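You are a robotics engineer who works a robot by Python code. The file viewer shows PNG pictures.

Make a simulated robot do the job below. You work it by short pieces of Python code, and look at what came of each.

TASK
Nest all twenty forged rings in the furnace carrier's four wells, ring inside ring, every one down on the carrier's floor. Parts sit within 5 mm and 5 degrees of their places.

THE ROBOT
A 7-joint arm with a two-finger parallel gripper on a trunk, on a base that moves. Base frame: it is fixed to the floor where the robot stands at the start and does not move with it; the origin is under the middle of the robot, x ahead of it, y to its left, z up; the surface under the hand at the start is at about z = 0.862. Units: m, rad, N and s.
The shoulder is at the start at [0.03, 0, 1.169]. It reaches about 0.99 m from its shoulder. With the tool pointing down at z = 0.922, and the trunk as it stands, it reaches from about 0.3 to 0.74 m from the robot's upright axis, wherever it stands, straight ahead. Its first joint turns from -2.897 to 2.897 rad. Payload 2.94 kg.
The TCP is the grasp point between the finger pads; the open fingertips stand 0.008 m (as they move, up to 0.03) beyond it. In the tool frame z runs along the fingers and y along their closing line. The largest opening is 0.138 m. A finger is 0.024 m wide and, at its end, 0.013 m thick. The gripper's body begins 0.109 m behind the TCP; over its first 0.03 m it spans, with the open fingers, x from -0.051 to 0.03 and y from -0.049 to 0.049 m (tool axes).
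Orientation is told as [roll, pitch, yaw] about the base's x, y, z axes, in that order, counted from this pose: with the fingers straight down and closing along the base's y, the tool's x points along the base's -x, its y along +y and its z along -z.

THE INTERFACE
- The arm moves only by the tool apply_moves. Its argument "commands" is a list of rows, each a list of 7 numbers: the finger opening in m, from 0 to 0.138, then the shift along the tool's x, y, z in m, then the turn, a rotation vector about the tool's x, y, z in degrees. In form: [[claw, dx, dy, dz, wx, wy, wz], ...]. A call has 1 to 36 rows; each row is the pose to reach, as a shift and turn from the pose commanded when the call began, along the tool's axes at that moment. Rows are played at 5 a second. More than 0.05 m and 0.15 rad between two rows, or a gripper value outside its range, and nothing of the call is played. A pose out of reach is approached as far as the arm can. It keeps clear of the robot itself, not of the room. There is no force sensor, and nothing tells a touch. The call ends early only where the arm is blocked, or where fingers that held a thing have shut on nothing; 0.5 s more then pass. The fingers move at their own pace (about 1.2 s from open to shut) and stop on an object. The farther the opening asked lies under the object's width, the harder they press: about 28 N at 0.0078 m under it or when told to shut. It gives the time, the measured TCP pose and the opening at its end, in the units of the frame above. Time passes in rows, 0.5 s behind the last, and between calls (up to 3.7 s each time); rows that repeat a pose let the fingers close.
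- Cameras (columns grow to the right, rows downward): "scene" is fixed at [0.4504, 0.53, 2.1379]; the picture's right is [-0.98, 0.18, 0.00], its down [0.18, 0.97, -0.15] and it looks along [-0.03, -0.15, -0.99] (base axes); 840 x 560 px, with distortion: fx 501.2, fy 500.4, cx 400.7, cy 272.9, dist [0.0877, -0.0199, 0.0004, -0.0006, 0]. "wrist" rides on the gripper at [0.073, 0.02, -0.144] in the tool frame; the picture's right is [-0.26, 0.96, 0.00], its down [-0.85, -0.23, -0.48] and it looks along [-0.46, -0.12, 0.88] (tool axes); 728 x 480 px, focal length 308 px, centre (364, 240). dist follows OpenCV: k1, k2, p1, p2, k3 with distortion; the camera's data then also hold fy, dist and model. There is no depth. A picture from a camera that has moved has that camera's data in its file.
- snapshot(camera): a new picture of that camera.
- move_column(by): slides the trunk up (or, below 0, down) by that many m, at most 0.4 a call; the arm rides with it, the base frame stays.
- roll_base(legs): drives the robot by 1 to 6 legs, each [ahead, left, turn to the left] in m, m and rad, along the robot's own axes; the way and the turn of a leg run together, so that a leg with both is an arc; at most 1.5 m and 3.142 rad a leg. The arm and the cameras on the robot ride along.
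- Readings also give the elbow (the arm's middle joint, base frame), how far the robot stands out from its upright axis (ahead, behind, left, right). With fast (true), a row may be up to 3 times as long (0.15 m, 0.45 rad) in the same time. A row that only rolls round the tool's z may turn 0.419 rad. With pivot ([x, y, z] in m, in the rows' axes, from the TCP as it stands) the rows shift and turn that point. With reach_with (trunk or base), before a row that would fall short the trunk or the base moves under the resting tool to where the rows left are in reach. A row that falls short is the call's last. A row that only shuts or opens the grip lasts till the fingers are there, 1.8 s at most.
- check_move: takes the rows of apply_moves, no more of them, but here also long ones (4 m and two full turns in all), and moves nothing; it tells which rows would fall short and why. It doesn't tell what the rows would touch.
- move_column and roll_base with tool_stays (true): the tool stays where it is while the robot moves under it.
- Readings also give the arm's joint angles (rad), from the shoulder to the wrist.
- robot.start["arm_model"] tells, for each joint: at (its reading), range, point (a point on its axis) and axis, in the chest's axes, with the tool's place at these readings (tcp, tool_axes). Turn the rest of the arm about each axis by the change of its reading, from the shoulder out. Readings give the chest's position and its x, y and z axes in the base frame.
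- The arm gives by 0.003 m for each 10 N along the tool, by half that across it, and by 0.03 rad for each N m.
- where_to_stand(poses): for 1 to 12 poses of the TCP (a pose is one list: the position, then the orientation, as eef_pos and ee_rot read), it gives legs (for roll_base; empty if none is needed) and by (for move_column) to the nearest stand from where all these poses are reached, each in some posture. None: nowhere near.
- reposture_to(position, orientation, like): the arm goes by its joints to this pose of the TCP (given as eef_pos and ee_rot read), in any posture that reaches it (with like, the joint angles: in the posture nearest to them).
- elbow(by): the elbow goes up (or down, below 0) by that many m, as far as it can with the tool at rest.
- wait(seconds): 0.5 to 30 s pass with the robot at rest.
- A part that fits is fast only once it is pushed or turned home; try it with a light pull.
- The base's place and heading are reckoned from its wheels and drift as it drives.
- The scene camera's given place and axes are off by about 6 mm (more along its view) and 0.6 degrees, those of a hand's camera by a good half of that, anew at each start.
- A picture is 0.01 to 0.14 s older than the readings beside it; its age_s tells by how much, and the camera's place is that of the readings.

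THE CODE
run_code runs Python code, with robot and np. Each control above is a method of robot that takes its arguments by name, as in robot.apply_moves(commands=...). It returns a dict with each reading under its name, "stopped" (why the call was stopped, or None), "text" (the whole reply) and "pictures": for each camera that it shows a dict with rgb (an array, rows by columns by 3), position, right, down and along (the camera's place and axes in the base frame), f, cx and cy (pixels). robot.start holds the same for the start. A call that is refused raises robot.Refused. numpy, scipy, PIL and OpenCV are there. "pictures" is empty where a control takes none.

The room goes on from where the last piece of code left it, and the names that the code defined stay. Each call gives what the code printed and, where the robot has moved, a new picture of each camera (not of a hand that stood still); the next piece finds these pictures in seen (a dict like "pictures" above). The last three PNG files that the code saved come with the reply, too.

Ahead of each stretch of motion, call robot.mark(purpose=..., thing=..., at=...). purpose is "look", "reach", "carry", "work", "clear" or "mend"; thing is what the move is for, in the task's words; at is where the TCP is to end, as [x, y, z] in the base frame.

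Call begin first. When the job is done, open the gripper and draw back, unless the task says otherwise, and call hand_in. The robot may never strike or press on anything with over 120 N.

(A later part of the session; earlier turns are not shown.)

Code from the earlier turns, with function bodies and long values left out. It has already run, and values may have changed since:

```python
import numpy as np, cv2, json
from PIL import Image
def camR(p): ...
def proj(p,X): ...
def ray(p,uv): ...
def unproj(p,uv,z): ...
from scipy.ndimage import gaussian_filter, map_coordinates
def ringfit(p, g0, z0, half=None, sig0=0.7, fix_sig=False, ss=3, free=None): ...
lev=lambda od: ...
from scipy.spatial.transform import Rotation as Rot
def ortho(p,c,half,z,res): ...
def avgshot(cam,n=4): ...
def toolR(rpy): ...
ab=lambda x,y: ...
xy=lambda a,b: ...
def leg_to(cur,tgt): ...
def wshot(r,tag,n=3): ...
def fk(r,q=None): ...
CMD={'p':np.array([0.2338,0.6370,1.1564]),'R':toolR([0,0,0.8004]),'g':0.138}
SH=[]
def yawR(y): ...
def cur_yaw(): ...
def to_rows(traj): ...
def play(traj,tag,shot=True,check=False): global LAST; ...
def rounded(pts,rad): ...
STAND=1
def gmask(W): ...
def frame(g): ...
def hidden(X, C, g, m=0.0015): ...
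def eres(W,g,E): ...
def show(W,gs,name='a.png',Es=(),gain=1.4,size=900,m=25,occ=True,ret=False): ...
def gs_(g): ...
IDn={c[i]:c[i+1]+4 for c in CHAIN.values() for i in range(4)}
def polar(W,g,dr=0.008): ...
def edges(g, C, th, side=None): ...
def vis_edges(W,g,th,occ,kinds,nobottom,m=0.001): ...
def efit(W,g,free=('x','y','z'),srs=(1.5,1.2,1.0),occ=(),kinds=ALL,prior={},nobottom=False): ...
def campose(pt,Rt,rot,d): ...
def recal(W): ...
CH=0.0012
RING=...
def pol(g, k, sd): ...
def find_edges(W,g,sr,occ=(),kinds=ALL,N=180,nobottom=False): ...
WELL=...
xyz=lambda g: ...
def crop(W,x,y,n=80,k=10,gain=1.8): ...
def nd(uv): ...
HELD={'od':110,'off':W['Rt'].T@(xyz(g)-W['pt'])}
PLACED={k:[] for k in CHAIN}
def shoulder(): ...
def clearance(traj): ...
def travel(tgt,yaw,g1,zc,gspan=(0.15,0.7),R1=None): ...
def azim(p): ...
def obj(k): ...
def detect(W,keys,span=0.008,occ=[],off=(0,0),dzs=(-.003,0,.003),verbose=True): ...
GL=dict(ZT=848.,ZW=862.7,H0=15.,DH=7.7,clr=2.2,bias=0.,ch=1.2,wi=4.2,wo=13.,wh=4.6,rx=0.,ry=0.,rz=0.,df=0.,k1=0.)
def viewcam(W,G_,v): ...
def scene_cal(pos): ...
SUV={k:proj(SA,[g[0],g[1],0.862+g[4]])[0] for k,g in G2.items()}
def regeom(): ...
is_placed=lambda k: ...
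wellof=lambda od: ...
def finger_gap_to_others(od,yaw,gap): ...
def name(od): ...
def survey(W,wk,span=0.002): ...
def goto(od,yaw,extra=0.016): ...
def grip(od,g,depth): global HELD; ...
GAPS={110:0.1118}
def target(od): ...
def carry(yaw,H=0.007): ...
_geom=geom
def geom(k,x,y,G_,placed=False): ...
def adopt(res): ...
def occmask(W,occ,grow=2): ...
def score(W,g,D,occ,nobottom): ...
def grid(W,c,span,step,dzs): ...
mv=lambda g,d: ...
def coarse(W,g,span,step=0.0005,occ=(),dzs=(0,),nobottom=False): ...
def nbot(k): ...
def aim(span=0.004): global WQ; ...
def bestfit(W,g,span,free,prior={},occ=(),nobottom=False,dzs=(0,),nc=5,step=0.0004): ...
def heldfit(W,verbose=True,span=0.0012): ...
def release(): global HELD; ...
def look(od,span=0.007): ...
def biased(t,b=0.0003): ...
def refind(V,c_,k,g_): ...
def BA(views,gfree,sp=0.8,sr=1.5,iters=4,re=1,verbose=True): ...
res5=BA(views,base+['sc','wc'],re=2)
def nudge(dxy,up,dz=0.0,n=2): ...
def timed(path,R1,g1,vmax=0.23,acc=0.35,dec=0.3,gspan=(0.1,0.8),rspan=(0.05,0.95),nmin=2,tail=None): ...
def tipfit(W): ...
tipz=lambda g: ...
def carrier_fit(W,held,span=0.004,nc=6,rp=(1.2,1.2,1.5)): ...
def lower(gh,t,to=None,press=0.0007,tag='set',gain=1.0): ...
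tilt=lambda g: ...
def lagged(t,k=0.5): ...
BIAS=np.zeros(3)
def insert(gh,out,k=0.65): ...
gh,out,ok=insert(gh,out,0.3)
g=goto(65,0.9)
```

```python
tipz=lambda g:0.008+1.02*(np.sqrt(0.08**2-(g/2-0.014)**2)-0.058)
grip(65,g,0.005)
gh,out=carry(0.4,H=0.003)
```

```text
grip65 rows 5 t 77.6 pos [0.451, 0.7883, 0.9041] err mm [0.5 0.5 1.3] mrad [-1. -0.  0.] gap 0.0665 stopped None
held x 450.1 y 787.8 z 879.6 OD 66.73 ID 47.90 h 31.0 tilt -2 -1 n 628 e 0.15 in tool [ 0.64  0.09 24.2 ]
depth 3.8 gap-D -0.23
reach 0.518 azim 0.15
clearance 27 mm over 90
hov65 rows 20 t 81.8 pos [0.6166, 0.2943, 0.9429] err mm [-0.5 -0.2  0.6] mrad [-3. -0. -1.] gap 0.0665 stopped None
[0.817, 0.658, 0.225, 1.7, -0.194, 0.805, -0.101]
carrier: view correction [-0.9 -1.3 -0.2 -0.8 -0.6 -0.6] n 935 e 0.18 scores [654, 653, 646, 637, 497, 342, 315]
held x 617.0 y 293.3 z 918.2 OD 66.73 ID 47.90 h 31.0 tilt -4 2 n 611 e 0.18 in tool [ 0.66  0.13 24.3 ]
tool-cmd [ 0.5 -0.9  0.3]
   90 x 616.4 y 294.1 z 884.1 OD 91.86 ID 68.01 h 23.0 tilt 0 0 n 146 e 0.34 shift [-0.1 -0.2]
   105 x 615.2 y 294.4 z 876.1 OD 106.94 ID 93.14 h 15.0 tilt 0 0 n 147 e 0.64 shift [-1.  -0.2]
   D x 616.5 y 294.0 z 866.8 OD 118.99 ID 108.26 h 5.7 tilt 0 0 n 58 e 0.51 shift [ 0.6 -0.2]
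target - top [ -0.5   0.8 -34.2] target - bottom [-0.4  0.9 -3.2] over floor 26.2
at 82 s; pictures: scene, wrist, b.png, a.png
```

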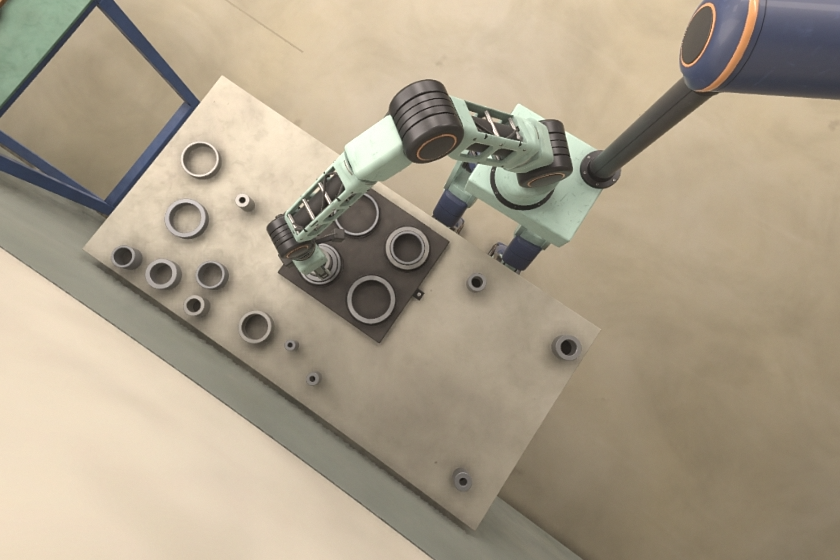

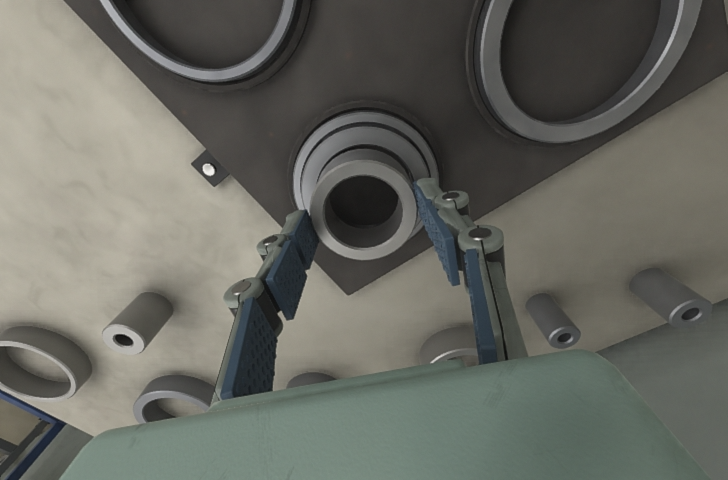

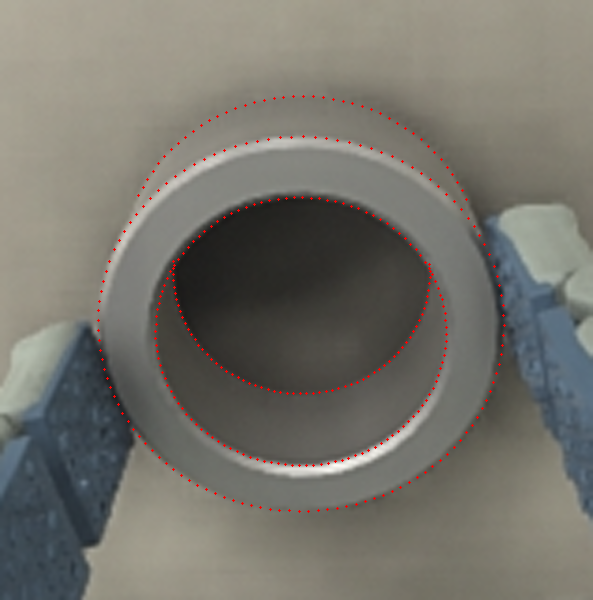

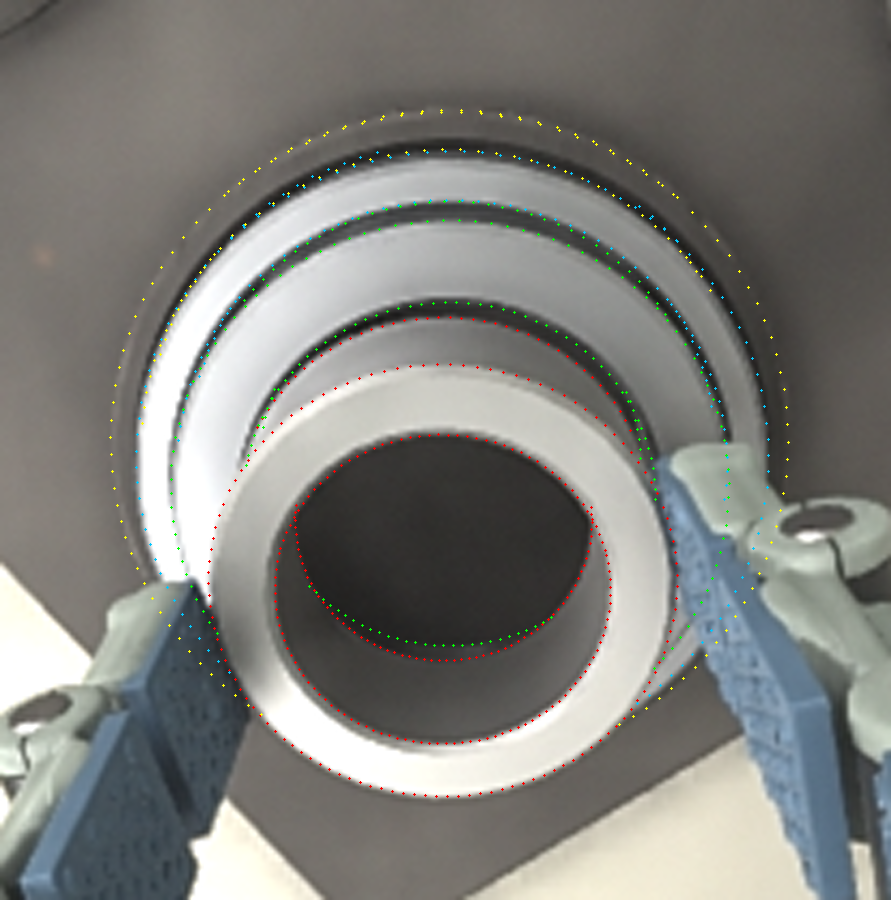

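```python
def xcheck():
    occ=[gh]; wk=wellof(HELD['od'])
    for k in PLACED[wk][::-1]+[wk]:
        g1,E=bestfit(WQ,obj(k),0.0016,('x','y'),occ=occ,nobottom=nbot(k)); g2,E=bestfit(WQ,obj(k),0.0016,('x','y','z'),occ=occ,nobottom=nbot(k),dzs=(-.001,0,.001))
        print(k,((xyz(g1)-xyz(obj(k)))*1e3).round(1),g1['n'],round(g1['e'],2),'|',((xyz(g2)-xyz(obj(k)))*1e3).round(1),g2['n'],round(g2['e'],2)); occ=occ+[g1]
xcheck()
im,rr=polar(WQ,RING[90],0.016); Image.fromarray(im).save('a.png')
```

```text
90 [-1.2 -0.7  0. ] 161 0.51 | [-2.  -0.2  4.2] 187 0.39
105 [-1.2 -1.   0. ] 123 0.65 | [-1.3 -1.1  2.4] 142 0.58
D [0.3 1.2 0. ] 52 0.19 | [ 0.5  1.  -1. ] 50 0.15
at 82 s; pictures: a.png
```

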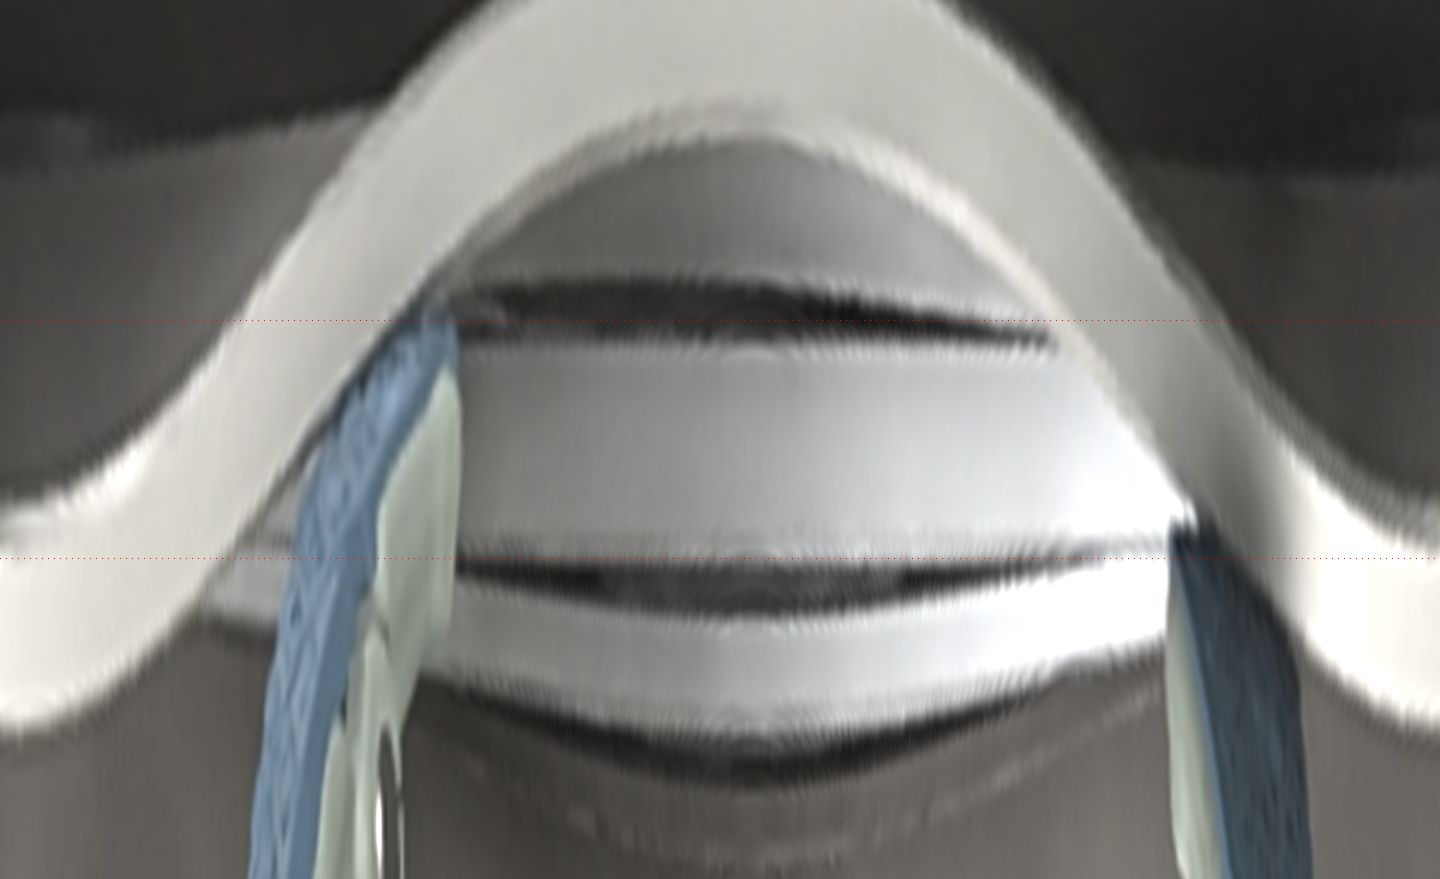

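```python
def geom(k,x,y,G_,placed=False):
    g=_geom(k,x,y,G_,placed)
    if isinstance(k,str): g['cb']=0.
    g['dark']=bool(placed) or isinstance(k,str)
    return g
def vis_edges(W,g,th,occ,kinds,nobottom,m=0.001):
    C=W['position']; Xs,T=edges(g,C,th); side=[t>0 for t in T]; Xd,_=edges(g,C,th+1e-3,side)
    if 'mask' not in W: W['mask']=gmask(W)
    Hh,Ww=W['mask'].shape; out=[]; c=g.get('c',CH)
    for k in kinds:
        uv=proj(W,Xs[k]); tg=proj(W,Xd[k])-uv; tg/=np.linalg.norm(tg,axis=1)[:,None]; n=np.c_[tg[:,1],-tg[:,0]]
        ok=(uv[:,0]>4)&(uv[:,0]<Ww-5)&(uv[:,1]>4)&(uv[:,1]<Hh-5)&((Xs[k]-C)@W['along']>0.03)
        ok&=~W['mask'][np.clip(uv[:,1].round(),0,Hh-1).astype(int),np.clip(uv[:,0].round(),0,Ww-1).astype(int)]
        for o in occ:
            if ok.any(): ok[ok]&=~hidden(Xs[k][ok],C,o,m)
        t=T[k%2]; mpp=np.linalg.norm(Xs[k]-C,axis=1)/W['f']
        if k==1:
            F=frame(g); o_=np.array([g['x'],g['y'],g['z']]); Xl=(Xs[k]-o_)@F; Cl=(C-o_)@F
            Q=Xl+(-Xl[:,2]/(Cl[2]-Xl[:,2]))[:,None]*(Cl-Xl); ok&=(t>0)|(np.hypot(Q[:,0],Q[:,1])<g['Ri']-0.001)
        if k in(2,3): ok&=t<0
        if k<2 and nobottom and (nobottom is True or k in nobottom): ok&=t>0
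        wide=c*(1-t)>1.8*mpp
        if k<4:
            hv=g['h']-2*c if not (nobottom and k%2==0) else min(g['h'],0.009)-c
            ok&=(t>0)|(-t*hv>(2.0 if not nobottom else 1.3)*mpp)
            if g.get('dark') and k<2: ok&=(t<0)|(t>=1)|(c*(1-t)>2.2*mpp)
        else: ok&=wide|(bool(g.get('dark'))&(t>0)&(t<1))
        out.append((k,ok,side[k%2],uv,n,Xs[k]))
    return out
regeom()
gh,out=aim(0.003); xcheck()
```

```text
carrier: view correction [-0.9 -1.5 -0.5  0.2 -0.1 -0.7] n 1085 e 0.18 scores [799, 798, 797, 469, 414, 397, 302]
held x 616.9 y 293.2 z 917.9 OD 66.73 ID 47.90 h 31.0 tilt -3 3 n 613 e 0.17 in tool [ 0.65  0.12 24.31]
tool-cmd [ 0.5 -1.  -0. ]
   90 x 616.5 y 294.2 z 884.1 OD 91.86 ID 68.01 h 23.0 tilt 0 0 n 145 e 0.19 shift [ 0.  -0.1]
   105 x 616.4 y 294.2 z 876.1 OD 106.94 ID 93.14 h 15.0 tilt 0 0 n 99 e 0.21 shift [ 0.2 -0.3]
   D x 615.9 y 294.3 z 866.8 OD 118.99 ID 108.26 h 5.7 tilt 0 0 n 95 e 0.17 shift [-0.   0.2]
target - top [ -0.4   1.  -33.9] target - bottom [-0.3  1.  -2.9] over floor 25.9
90 [ 0.  -0.1  0. ] 145 0.21 | [ 0.1 -0.1 -0.4] 146 0.19
105 [ 0.2 -0.3  0. ] 99 0.2 | [-1.8 -0.4  2.8] 117 0.19
D [-0.   0.2  0. ] 95 0.18 | [ 0.   0.1 -0.7] 95 0.18
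at 82 s; pictures: a.png
```

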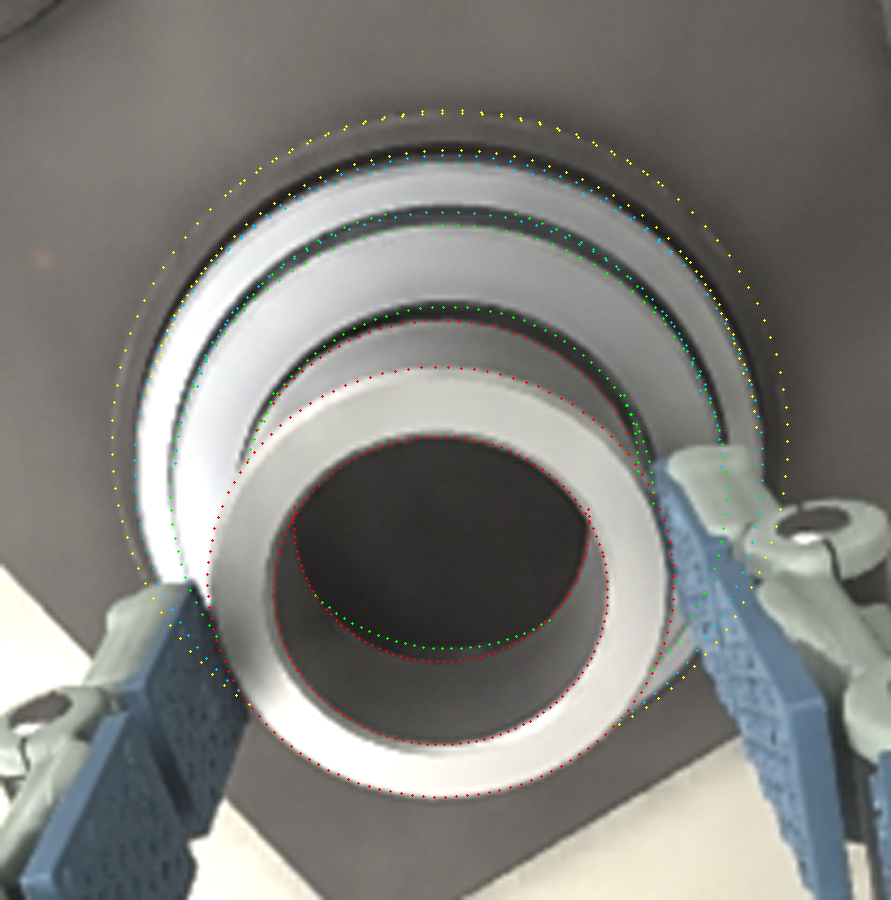

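```python
gh,out,ok=insert(gh,out,0.75)
```

```text
ent65 rows 4 t 82.9 pos [0.6185, 0.2947, 0.9327] err mm [ 1.3 -0.  -1.2] mrad [-5. -1. -2.] gap 0.0665 stopped None
carrier: view correction [-0.7  0.   1.   1.7  0.7 -0.5] n 1176 e 0.19 scores [876, 875, 770, 375, 328, 321, 316]
held x 616.6 y 294.1 z 909.3 OD 66.73 ID 47.90 h 31.0 tilt -1 -8 n 618 e 0.18 in tool [ 0.55  0.08 24.64]
tool-cmd [-0.1 -0.4  0. ]
   90 x 616.5 y 294.2 z 884.1 OD 91.86 ID 68.01 h 23.0 tilt 0 0 n 168 e 0.18 shift [ 0.  -0.1]
   105 x 616.4 y 294.3 z 876.1 OD 106.94 ID 93.14 h 15.0 tilt 0 0 n 126 e 0.19 shift [ 0.2 -0.2]
   D x 616.0 y 294.3 z 866.8 OD 118.99 ID 108.26 h 5.7 tilt 0 0 n 112 e 0.18 shift [0.  0.2]
target - top [ -0.1   0.1 -25.2] target - bottom [-0.3  0.1  5.8] over floor 17.2
entered 5.8 tilt change 10
set65 rows 3 t 84.0 pos [0.6169, 0.2936, 0.9167] err mm [-0.2 -1.2  0.7] mrad [-3. -0. -2.] gap 0.0665 stopped None
carrier: view correction [-0.6  1.1  0.6 -0.3 -0.4  1.4] n 1333 e 0.19 scores [1015, 1014, 781, 666, 665, 375, 342]
held x 616.9 y 293.7 z 892.7 OD 66.73 ID 47.90 h 31.0 tilt -0 -5 n 595 e 0.18 in tool [ 0.67  0.09 24.44]
tool-cmd [ 0.5 -0.8  1.1]
   90 x 616.5 y 294.2 z 884.1 OD 91.86 ID 68.01 h 23.0 tilt 0 0 n 216 e 0.19 shift [-0.  -0.1]
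   105 x 616.3 y 294.3 z 876.1 OD 106.94 ID 93.14 h 15.0 tilt 0 0 n 179 e 0.20 shift [ 0.1 -0.2]
   D x 615.9 y 294.3 z 866.8 OD 118.99 ID 108.26 h 5.7 tilt 0 0 n 135 e 0.17 shift [-0.   0.1]
target - top [-0.4  0.4 -8.6] target - bottom [-0.5  0.4 22.4] over floor 0.6
seated True
at 84 s; pictures: scene, wrist, a.png
```

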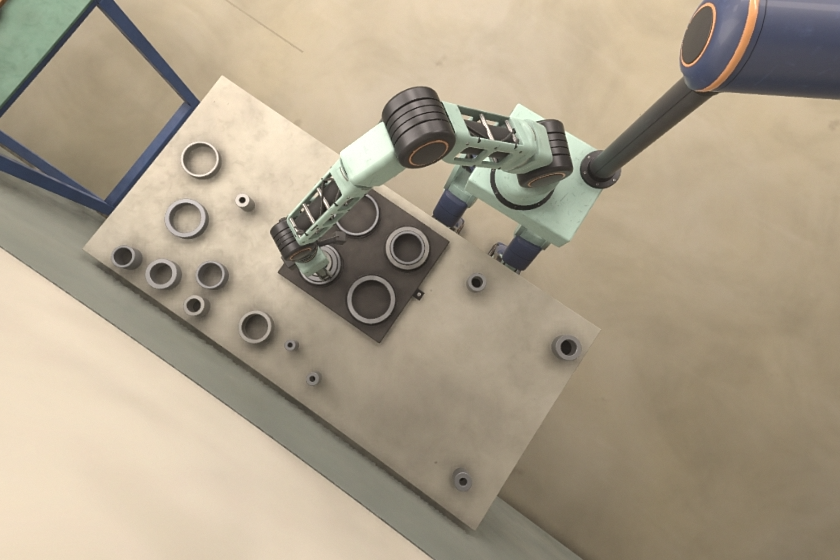

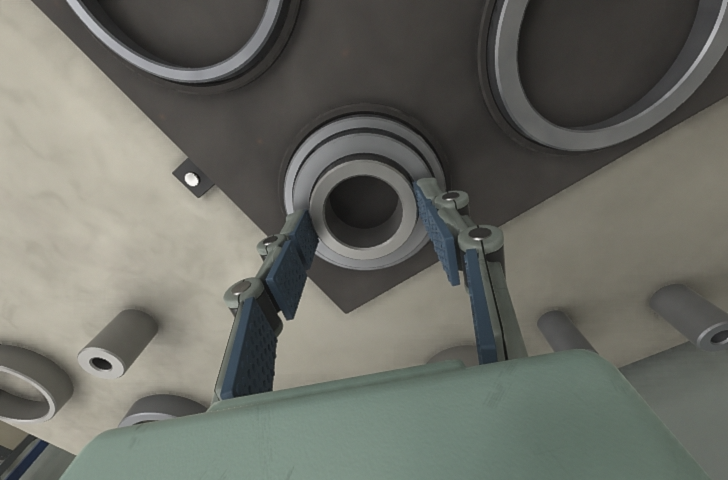

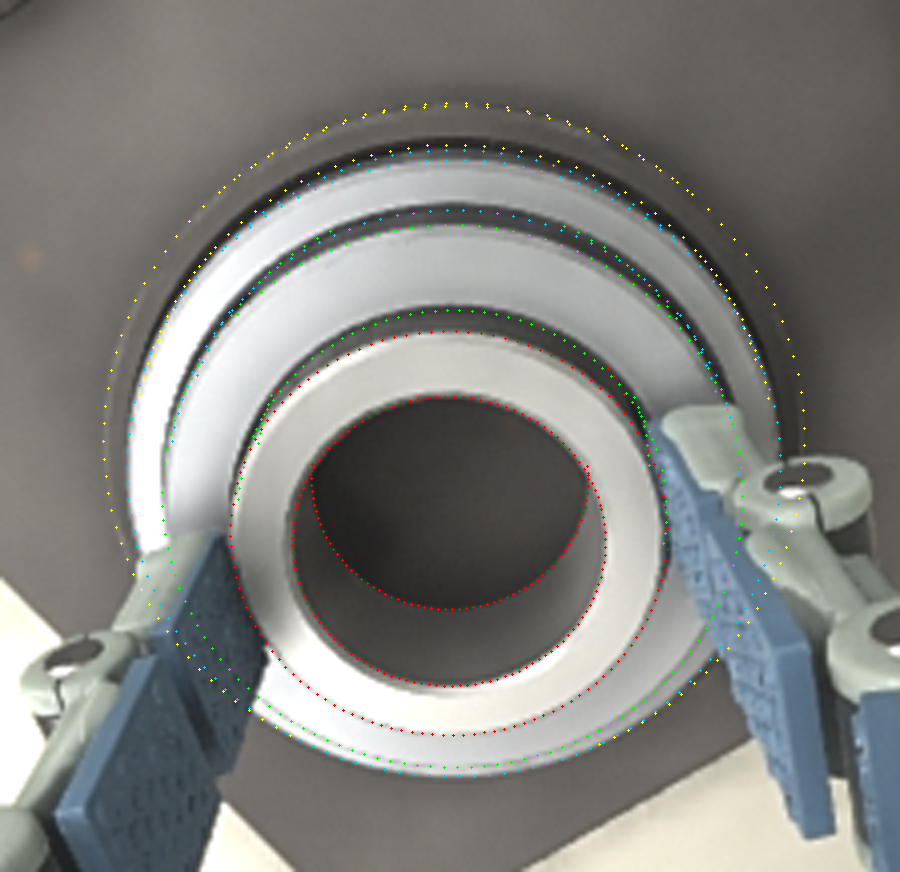

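```python
release()
SC=scene_cal({**{k:v for k,v in res5[1].items()},(90,False):np.array([804.2,201.5])})
print('table',[np.round(ab(*q[:2]),3) for q in unproj(SC,[(221,75),(83,248),(475,531),(601,329)],0.8488)])
for k in RING:
    if not is_placed(k):
        q=unproj(SC,SUV[k],RING[k]['z'])[0]; print(k,np.round(ab(*q[:2]),3),((q-xyz(RING[k]))*1e3).round(1))
        if k not in (40,45): RING[k].update(x=q[0],y=q[1])
for a_,b_ in [(0.205,-0.42),(0.21,-0.44),(0.215,-0.44),(0.21,-0.46)]:
    sh=xy(a_+0.03,b_); print(a_,b_,{k:round(float(np.linalg.norm(xyz(obj(k))[:2]-sh)),3) for k in [95,100,80,75,70,55,50,45,25,30,'A','B','C','D']})
for a_,b_ in [(0.84,-0.55),(0.84,-0.62),(0.82,-0.7)]:
    r=robot.where_to_stand(poses=[[*xy(a_,b_),0.93,0,0,0.785]]); l=r['legs'][0]; h=LAST['robot x, y, heading']
    print(r['legs'],r['by'],np.round(ab(h[0]+l[0]*np.cos(h[2])-l[1]*np.sin(h[2]),h[1]+l[0]*np.sin(h[2])+l[1]*np.cos(h[2])),3))
print(LAST['text'])
```

```text
open65 rows 1 t 84.5 pos [0.6173, 0.2937, 0.9167] err mm [ 0.2 -1.1  0.7] mrad [-2. -2. -2.] gap 0.0799 stopped None
carrier: view correction [-0.6  1.1  0.6 -0.2 -0.3  1.4] n 1338 e 0.18 scores [1011, 1010, 784, 775, 475, 425, 373]
released x 617.1 y 293.9 z 892.4 OD 66.73 ID 47.90 h 31.0 tilt -1 1 n 556 e 0.18 dz 0.3 off well centre [ 1.2 -0.2]
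[ -3.    2.4   1.3 -14.9   6.1   9.5] [ 0.1 -0.3  0.1 -0.4  0.   0.1  0.   0.1  0.1  0.4 -0.1  0.3  0.1  0.1
 -0.2 -0.2 -0.  -0.2]
table [array([ 0.369, -0.745]), array([ 0.943, -0.75 ]), array([0.962, 0.449]), array([0.383, 0.456])]
95 [ 0.591 -0.643] [0.7 2.2 0. ]
35 [ 0.62  -0.478] [0.7 2.  0. ]
100 [ 0.737 -0.579] [0.5 2.  0. ]
55 [ 0.899 -0.636] [0.3 2.  0. ]
75 [ 0.884 -0.538] [0.3 1.8 0. ]
70 [ 0.819 -0.437] [0.3 1.6 0. ]
50 [ 0.902 -0.42 ] [0.2 1.6 0. ]
80 [ 0.863 -0.268] [0.2 1.3 0. ]
25 [ 0.85  -0.166] [0.2 1.1 0. ]
30 [ 0.885 -0.074] [0.1 0.9 0. ]
45 [0.462 0.13 ] [-0.5 -0.7  0. ]
60 [0.474 0.401] [ 0.9 -0.2  0. ]
40 [0.878 0.354] [-0.  -0.9  0. ]
0.205 -0.42 {95: 0.42, 100: 0.527, 80: 0.646, 75: 0.659, 70: 0.584, 55: 0.698, 50: 0.667, 45: 0.596, 25: 0.665, 30: 0.736, 'A': 0.541, 'B': 0.316, 'C': 0.434, 'D': 0.452}
0.21 -0.44 {95: 0.405, 100: 0.516, 80: 0.647, 75: 0.651, 70: 0.579, 55: 0.687, 50: 0.662, 45: 0.612, 25: 0.668, 30: 0.742, 'A': 0.551, 'B': 0.324, 'C': 0.448, 'D': 0.456}
0.215 -0.44 {95: 0.401, 100: 0.511, 80: 0.642, 75: 0.646, 70: 0.574, 55: 0.683, 50: 0.657, 45: 0.61, 25: 0.664, 30: 0.737, 'A': 0.547, 'B': 0.321, 'C': 0.445, 'D': 0.452}
0.21 -0.46 {95: 0.395, 100: 0.511, 80: 0.652, 75: 0.649, 70: 0.58, 55: 0.682, 50: 0.663, 45: 0.631, 25: 0.677, 30: 0.752, 'A': 0.564, 'B': 0.338, 'C': 0.465, 'D': 0.466}
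[[0.225, -0.375, 0.0], [0.0, 0.0, 0.262]] -0.3 [ 0.428 -0.29 ]
[[0.225, -0.45, 0.0], [0.0, 0.0, 0.262]] -0.3 [ 0.429 -0.365]
[[0.225, -0.45, 0.0], [0.0, 0.0, 0.262]] -0.3 [ 0.429 -0.365]
time_s: 84.5
eef_pos: [0.6173, 0.2937, 0.9167]
ee_rot: [-0.003, -0.001, 0.398]
finger_gap: 0.0799
joint angles: [0.806, 0.703, 0.211, 1.705, -0.202, 0.752, -0.093]
elbow: [0.3605, 0.2187, 1.4228]
joints allow a turn about the tool's z of: [4.014, -3.491]
trunk travel left (down, up): [-0.389, 0.065]
robot x, y, heading: [0.0813, 0.1957, 0.804]
stands out: [0.496, 0.283, 0.284, 0.375]
chest position: [0.0844, 0.1944, 1.167]
chest axes: [[0.6962, 0.7178, 0.0], [-0.7178, 0.6962, 0.0], [0.0, 0.0, 1.0]]
at 85 s; pictures: scene, wrist, b.png
```

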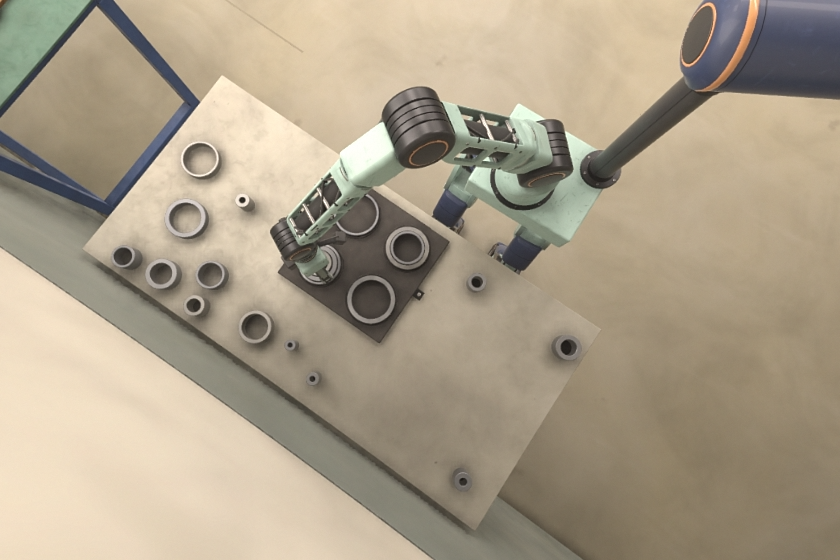

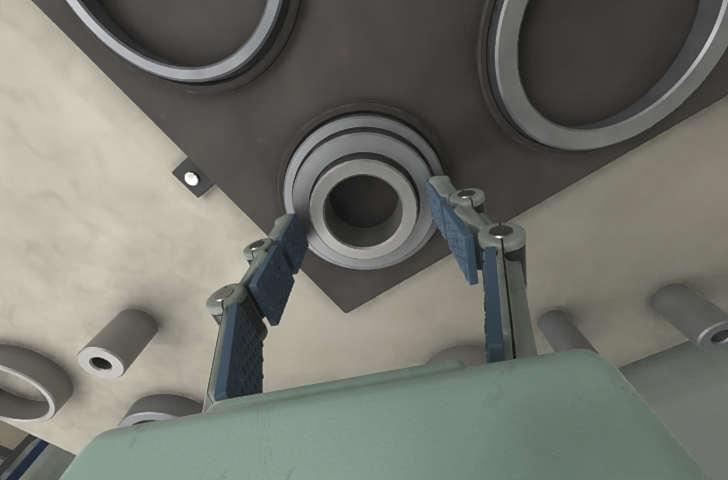

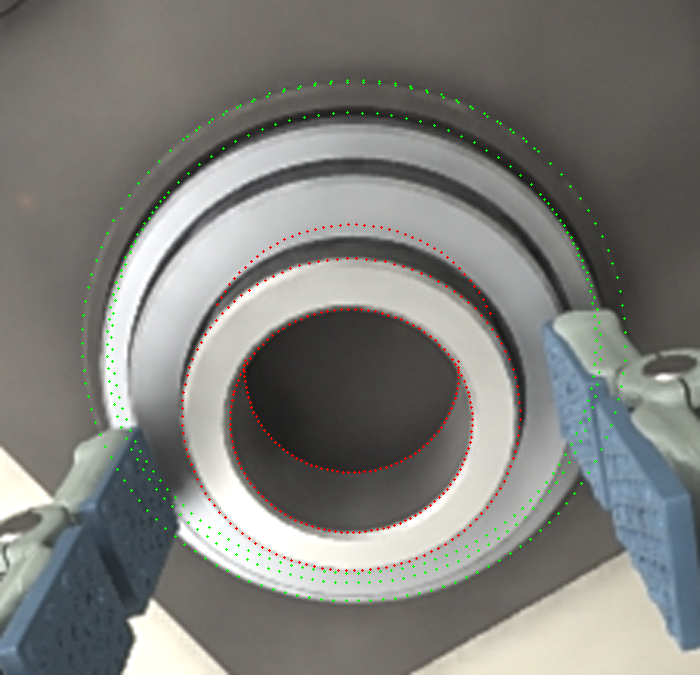

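```python
for a_,b_ in [(0.78,-0.65),(0.75,-0.8),(0.72,-0.87),(0.7,-0.95)]:
    r=robot.where_to_stand(poses=[[*xy(a_,b_),0.93,0,0,0.3]]); l=r['legs'][0]; h=LAST['robot x, y, heading']
    print(r['legs'],r['by'],np.round(ab(h[0]+l[0]*np.cos(h[2])-l[1]*np.sin(h[2]),h[1]+l[0]*np.sin(h[2])+l[1]*np.cos(h[2])),3))
print([(V['tag'],V['r']['chest position']) for V in SH][::4])
```

```text
[[0.225, -0.45, 0.0], [0.0, 0.0, 0.262]] -0.3 [ 0.429 -0.365]
[[-0.075, -0.975, 0.0]] 0.0 [ 0.139 -0.895]
[[-0.075, -0.975, 0.0]] 0.0 [ 0.139 -0.895]
[[-0.075, -0.975, 0.0]] 0.0 [ 0.139 -0.895]
[('L1', [0.0835, 0.1943, 1.1687]), ('hov110', [0.0855, 0.1947, 1.1685]), ('pre115', [0.0847, 0.1949, 1.1686]), ('open115', [0.0831, 0.1943, 1.1682]), ('set105', [0.0832, 0.1949, 1.1688]), ('hov120', [0.0848, 0.195, 1.1688]), ('open120', [0.0845, 0.1949, 1.1688]), ('ent85', [0.0846, 0.1949, 1.1687]), ('grip90', [0.0831, 0.1956, 1.1683]), ('set90', [0.0829, 0.1948, 1.1679]), ('hov65', [0.0848, 0.1944, 1.167])]
at 85 s; pictures: scene, wrist
```

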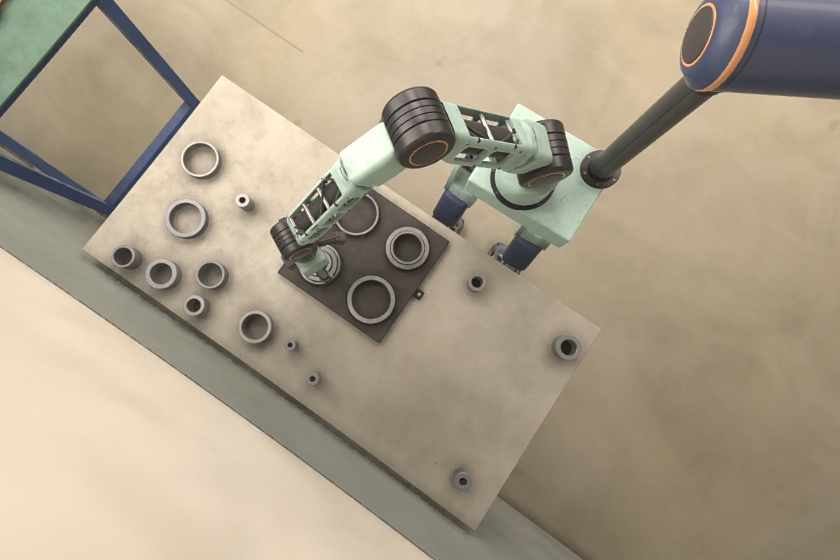

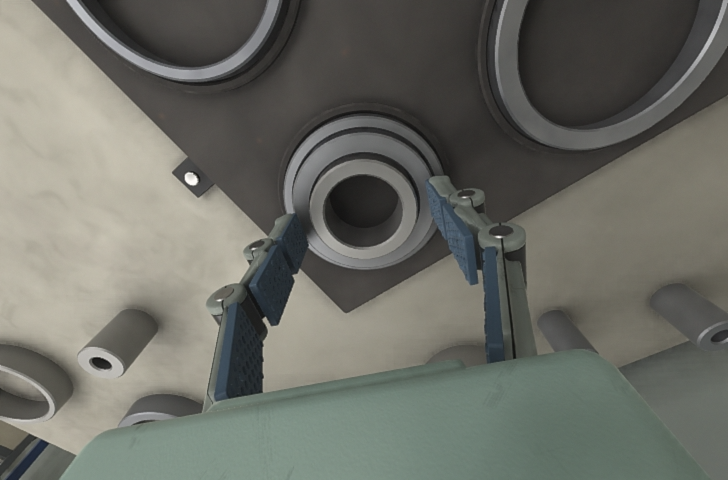

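```python
for a_,b_ in [(0.70,-0.6),(0.70,-0.66),(0.70,-0.72),(0.70,-0.76),(0.70,-0.80),(0.66,-0.85),(0.62,-0.88),(0.62,-0.95)]:
    r=robot.where_to_stand(poses=[[*xy(a_,b_),0.93,0,0,0.3]]); l=r['legs'][0]; h=LAST['robot x, y, heading']
    print(a_,b_,r['legs'],r['by'],np.round(ab(h[0]+l[0]*np.cos(h[2])-l[1]*np.sin(h[2]),h[1]+l[0]*np.sin(h[2])+l[1]*np.cos(h[2])),3))
```

```text
0.7 -0.6 [[0.0, -0.375, 0.0]] 0.0 [ 0.203 -0.294]
0.7 -0.66 [[0.0, -0.45, 0.0]] 0.0 [ 0.204 -0.369]
0.7 -0.72 [[0.0, -0.45, 0.0]] 0.0 [ 0.204 -0.369]
0.7 -0.76 [[0.0, -0.45, 0.0]] 0.0 [ 0.204 -0.369]
0.7 -0.8 [[-0.075, -0.6, 0.0]] 0.0 [ 0.132 -0.52 ]
0.66 -0.85 [[-0.075, -0.6, 0.0]] 0.0 [ 0.132 -0.52 ]
0.62 -0.88 [[-0.075, -0.6, 0.0]] 0.0 [ 0.132 -0.52 ]
0.62 -0.95 [[-0.15, -0.825, 0.0]] 0.0 [ 0.061 -0.747]
at 85 s; pictures: scene, wrist
```

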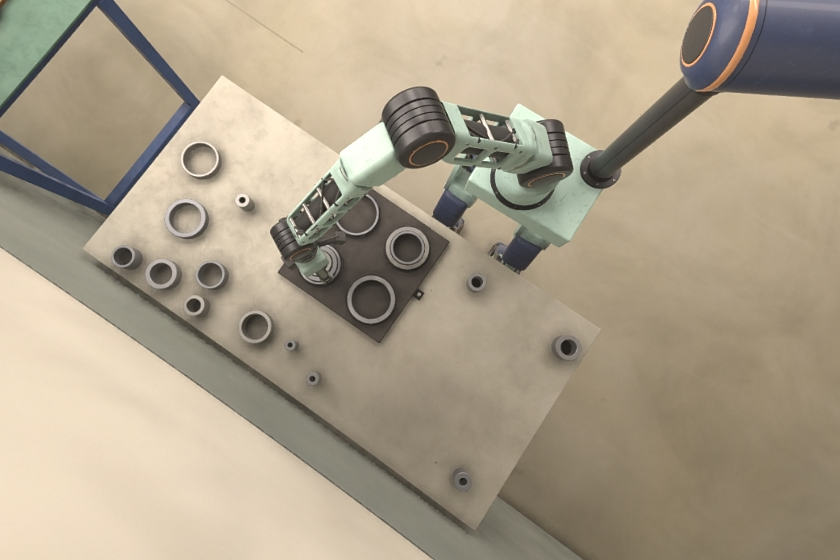

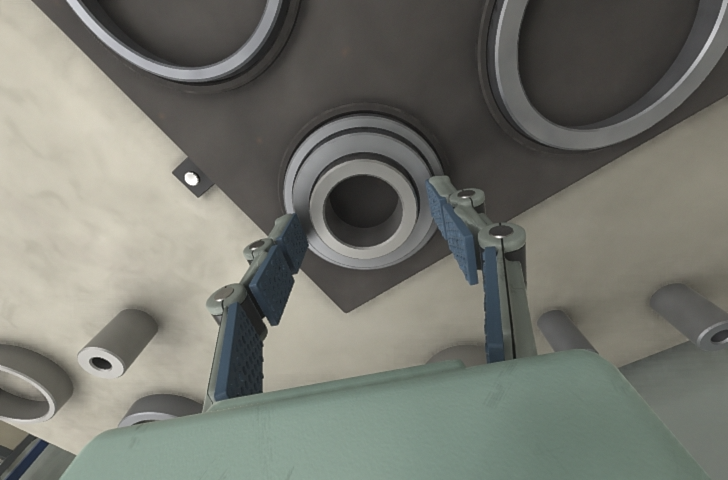

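```python
def se2(th,t,c=np.zeros(2)):
    R2=np.array([[np.cos(th),-np.sin(th)],[np.sin(th),np.cos(th)]])
    for g in list(RING.values())+list(WELL.values()): g['x'],g['y']=map(float,R2@(np.array([g['x'],g['y']])-c)+c+t)
def sidestep(a_,b_,od,yaw,z=0.985):
    global STAND,LAST
    h=np.array(LAST['robot x, y, heading']); d=xy(a_,b_)-h[:2]
    tgt=np.r_[xyz(RING[od])[:2]-d,z]; p=CMD['p']
    tr=timed(rounded([p,np.r_[p[:2],z-0.005],tgt],[(0.04,0.07)]),yawR(yaw),2*RING[od]['Ro']+0.016,gspan=(0.2,0.9),rspan=(0.15,0.95))
    c=clearance(tr); print(c); assert c[0]>0.012
    robot.mark(purpose='reach',thing=name(od),at=(xyz(RING[od])+[0,0,tipz(2*RING[od]['Ro'])-0.005]).tolist())
    r0=play(tr,'lift',check=True)
    h=np.array(r0['robot x, y, heading'])
    r=robot.roll_base(legs=[leg_to(h,[*xy(a_,b_),h[2]])]); LAST=r; STAND+=1; print(r['text'],ab(*r['robot x, y, heading'][:2]))
    hd=lambda r:np.arctan2(r['chest axes'][0][1],r['chest axes'][0][0])
    Rz=Rot.from_rotvec([0,0,hd(r)-hd(r0)]).as_matrix()
    CMD['p']=Rz@(CMD['p']-np.r_[h[:2],0])+np.r_[r['robot x, y, heading'][:2],0]; CMD['R']=Rz@CMD['R']
    W=wshot(r,'stand%d'%STAND); W['cmd']=dict(CMD); W['stand']=STAND; SH.append(recal(W))
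    print('cam-cmd',((W['pt']-CMD['p'])*1e3).round(1),'eef-cmd',((r['eef_pos']-CMD['p'])*1e3).round(1),'fk-cmd',((fk(r)[0]-CMD['p'])*1e3).round(1))
sidestep(0.222,-0.405,95,0.4)
```

```text
(np.float64(0.032208960505826334), 65)
lift rows 7 t 86.4 pos [0.5104, 0.288, 0.9845] err mm [ 0.4 -0.2 -0.5] mrad [-3.  2. -2.] gap 0.1133 stopped None
time_s: 91.2
eef_pos: [0.877, -0.0463, 0.9841]
ee_rot: [0.001, 0.002, 0.402]
finger_gap: 0.1133
joint angles: [0.841, 0.358, 0.25, 2.066, -0.127, 0.735, -0.11]
elbow: [0.6275, -0.1156, 1.4993]
trunk travel left (down, up): [-0.388, 0.065]
robot x, y, heading: [0.4488, -0.1425, 0.806]
stands out: [0.418, 0.283, 0.284, 0.318]
chest position: [0.4515, -0.1401, 1.1689]
chest axes: [[0.6955, 0.7185, -0.0001], [-0.7185, 0.6955, -0.0001], [-0.0001, 0.0001, 1.0]] (0.2165868070774395, -0.41811223971560546)
cam-cmd [-0.1  3.  -0.7] eef-cmd [-0.4  3.3 -0.9] fk-cmd [ 0.9  4.1 -0.2]
at 91 s; pictures: scene, wrist
```

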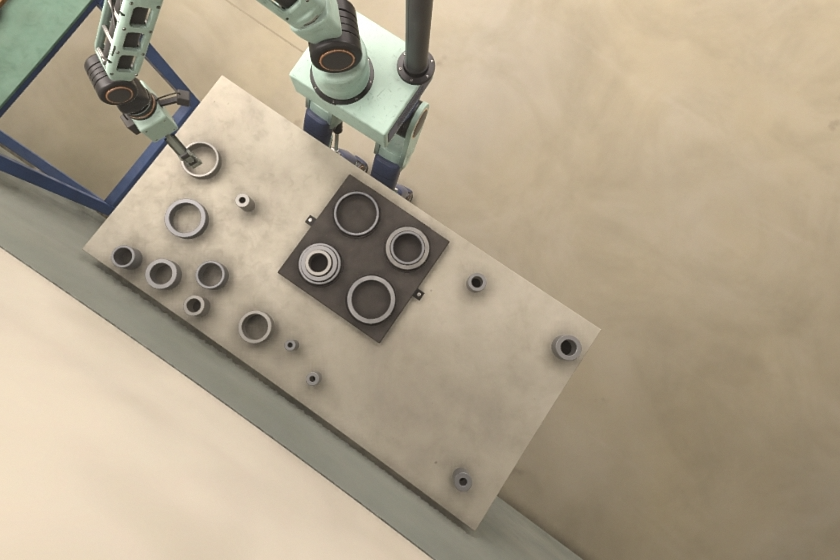

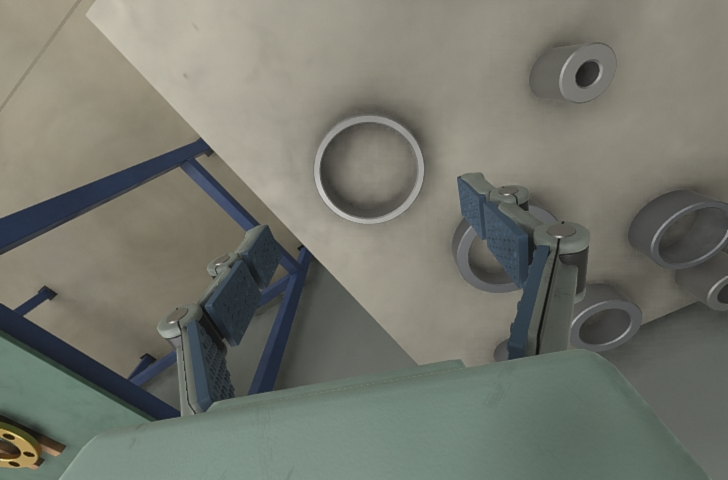

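```python
CMD['p']=CMD['p']+[0.0001,0.0034,-0.0002]
IDn[35]=15; regeom()
def relocate(W,keys,span=0.018):
    D=grid(W,W['pt']-[0,0,0.1],span,0.0007,(0,)); sc=sum(gaussian_filter(score(W,RING[k],D,[],False).reshape(int(len(D)**.5+.5),-1),1.5).ravel() for k in keys); d=D[np.argmax(sc)]; print(d)
    F={}
    for k in keys:
        F[k]=bestfit(W,mv(RING[k],d),0.005,('x','y'),step=0.0005)[0]; print(k,gs_(F[k]),((xyz(F[k])-xyz(RING[k]))*1e3).round(1))
    A=np.array([xyz(RING[k])[:2] for k in keys]); B=np.array([xyz(F[k])[:2] for k in keys]); a0,b0=A-A.mean(0),B-B.mean(0)
    th=np.sum(a0[:,0]*b0[:,1]-a0[:,1]*b0[:,0])/np.sum(a0*b0); print('theta',th,'t',(B-A).mean(0))
    show(W,list(F.values()),size=1100); return th,(B-A).mean(0),A.mean(0),F
th,t,c,F=relocate(SH[-1],[95,35,100,70,75])
print(gs_(efit(SH[-1],F[35],('x','y','z','Ri','h'),srs=(2,1.5,1))[0]))
```

```text
[ 0.0037 -0.0075  0.    ]
95 x 875.4 y -42.6 z 871.8 OD 96.89 ID 83.08 h 23.0 tilt 0 0 n 340 e 0.56 [ 3.3 -5.6  0. ]
35 x 780.7 y 93.2 z 895.8 OD 36.57 ID 15.00 h 47.0 tilt 0 0 n 525 e 0.45 [ 4.  -7.2  0. ]
100 x 934.5 y 104.9 z 871.8 OD 101.91 ID 78.06 h 23.0 tilt 0 0 n 177 e 0.28 [ 3.6 -6.5  0. ]
70 x 891.5 y 262.7 z 879.8 OD 71.75 ID 57.95 h 31.0 tilt 0 0 n 450 e 0.18 [ 3.5 -7.6  0. ]
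75 x 1008.1 y 237.9 z 879.8 OD 76.78 ID 52.93 h 31.0 tilt 0 0 n 425 e 0.19 [ 3. -7.  0.]
theta 0.0007051196245169496 t [ 0.00348772 -0.00676778]
x 781.0 y 91.6 z 898.5 OD 36.57 ID 15.22 h 46.7 tilt 0 0 n 529 e 0.19
at 91 s; pictures: a.png
```

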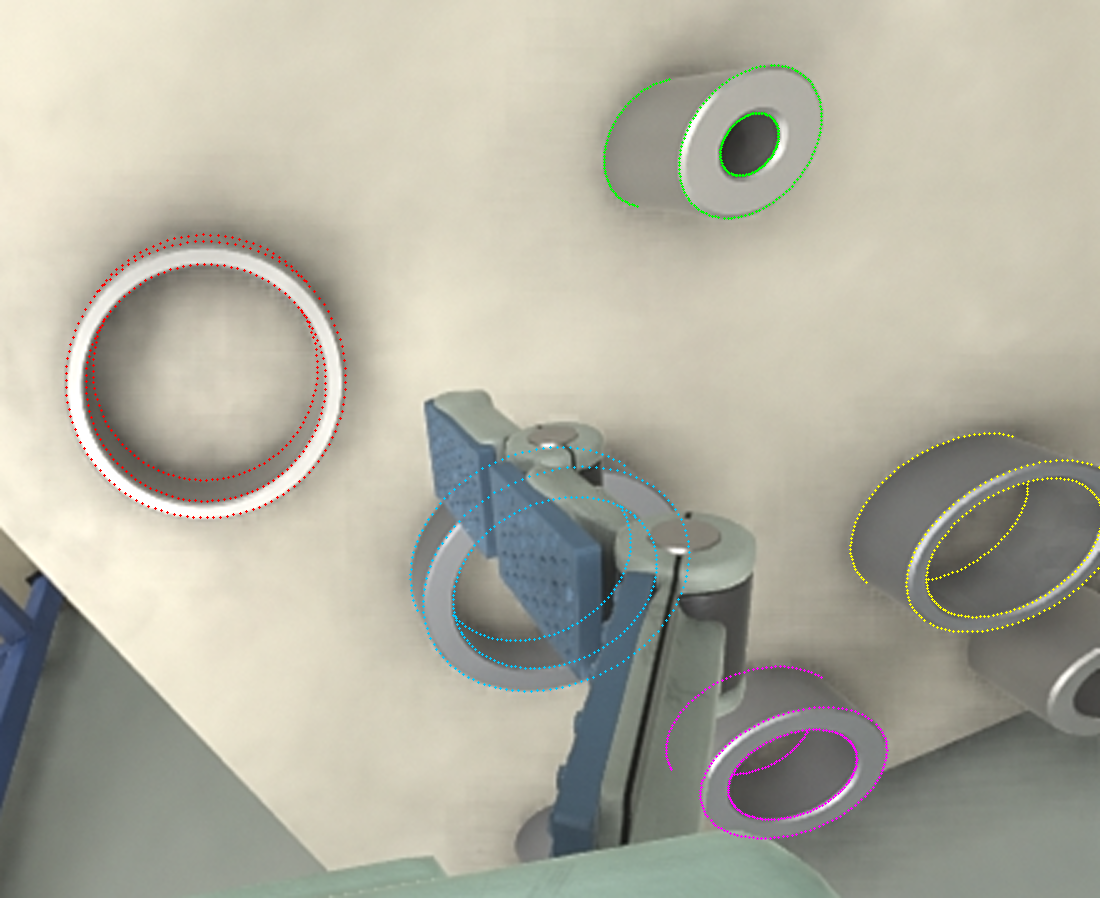

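```python
se2(0.0,t,c)
def descend_to(od,yaw):
    g=RING[od]; gap=CMD['g']; tgt=xyz(g)+[0,0,0.016+tipz(gap)]
    assert finger_gap_to_others(od,yaw,gap)>0.008
    play(timed(rounded([CMD['p'],tgt+[0,0,0.025],tgt],[(0.03,0.02)]),yawR(yaw),gap),'pre%d'%od,check=True)
    return look(od,0.005)
def grip(od,g,depth):
    global HELD
    W=SH[-1]; D=2*RING[od]['Ro']
    assert g['e']<0.4 and abs(g['z']-RING[od]['z'])<0.0025
    des=xyz(g)+[0,0,tipz(D)-depth]
    e=(W['pt']+fk(W['r'])[0]+W['r']['eef_pos'])/3-CMD['p']-BIAS
    tgt=CMD['p']+des-W['pt']+0.4*e*[1,1,1]
    tr=timed(rounded([CMD['p'],tgt+[0,0,0.010],tgt],[(0.012,0.007)]),CMD['R'],CMD['g'],acc=0.3,dec=0.2)
    r=play(tr+[(tgt,CMD['R'],D-0.011)],'grip%d'%od)
    W=recal(SH[-1]); W['placed']={k:True for k in RING if is_placed(k)}
    HELD={'od':od,'off':np.array([0,0,tipz(D)-depth])}
    gh,off=heldfit(W,span=0.003); HELD['off']=off; HELD['gap']=r['finger_gap']; GAPS[od]=r['finger_gap']
    dep=tipz(D)-off[2]; print('depth %.1f gap-D %.2f'%(dep*1e3,(r['finger_gap']-D)*1e3))
    show(W,[gh],'b.png',size=500)
    assert abs(r['finger_gap']-D)<0.0012 and 0.0032<dep<0.0075 and abs(off[0])<0.004
g=descend_to(95,0.45)
grip(95,g,0.0052)
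gh,out=carry(1.15,H=0.0045)
```

```text
pre95 rows 5 t 92.8 pos [0.8758, -0.0448, 0.9037] err mm [ 0.2 -1.1 -2.1] mrad [-0.  5. -6.] gap 0.1133 stopped None
ring x 876.7 y -43.1 z 871.8 OD 96.89 ID 83.08 h 23.0 tilt 0 0 n 546 e 0.19 vs model [ 1.1  0.6 -0. ] vs tool [  0.8   2.2 -32.1] cam-cmd [ 0.3 -1.6 -1.9]
free x 876.9 y -43.1 z 871.0 OD 96.89 ID 83.66 h 22.6 tilt 0 0 n 566 e 0.30
grip95 rows 4 t 95.0 pos [0.8747, -0.0437, 0.8883] err mm [-1.9 -1.7 -2. ] mrad [-2.  2. -1.] gap 0.0966 stopped None
held x 876.0 y -43.1 z 872.2 OD 96.89 ID 83.08 h 23.0 tilt -1 3 n 599 e 0.19 in tool [ 0.05  0.02 16.71]
depth 5.8 gap-D -0.29
reach 0.523 azim 1.50
clearance 33 mm over 120
hov95 rows 21 t 99.7 pos [0.5077, 0.4029, 0.9201] err mm [-0.5  0.3 -0.2] mrad [ 4.  4. -3.] gap 0.0966 stopped None
[-0.337, 0.754, 0.499, 1.691, -0.464, 0.813, 0.698]
carrier: view correction [-0.9  0.7  0.1  1.3  1.3 -2. ] n 1806 e 0.21 scores [1403, 1400, 1399, 1399, 1399, 1399, 1397]
held x 507.6 y 402.8 z 904.3 OD 96.89 ID 83.08 h 23.0 tilt 3 6 n 641 e 0.18 in tool [1.200e-01 1.000e-02 1.653e+01]
tool-cmd [-0.4  0.3  0.6]
   120 x 508.2 y 402.4 z 876.1 OD 122.02 ID 98.16 h 15.0 tilt 0 0 n 183 e 0.18 shift [ 0.  -0.1]
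   A x 507.7 y 402.1 z 866.8 OD 134.07 ID 123.34 h 5.7 tilt 0 0 n 143 e 0.18 shift [-0.   0.1]
target - top [  0.5  -0.4 -28.2] target - bottom [ 0.7 -0.5 -5.2] over floor 20.2
at 100 s; pictures: scene, wrist, b.png, a.png
```

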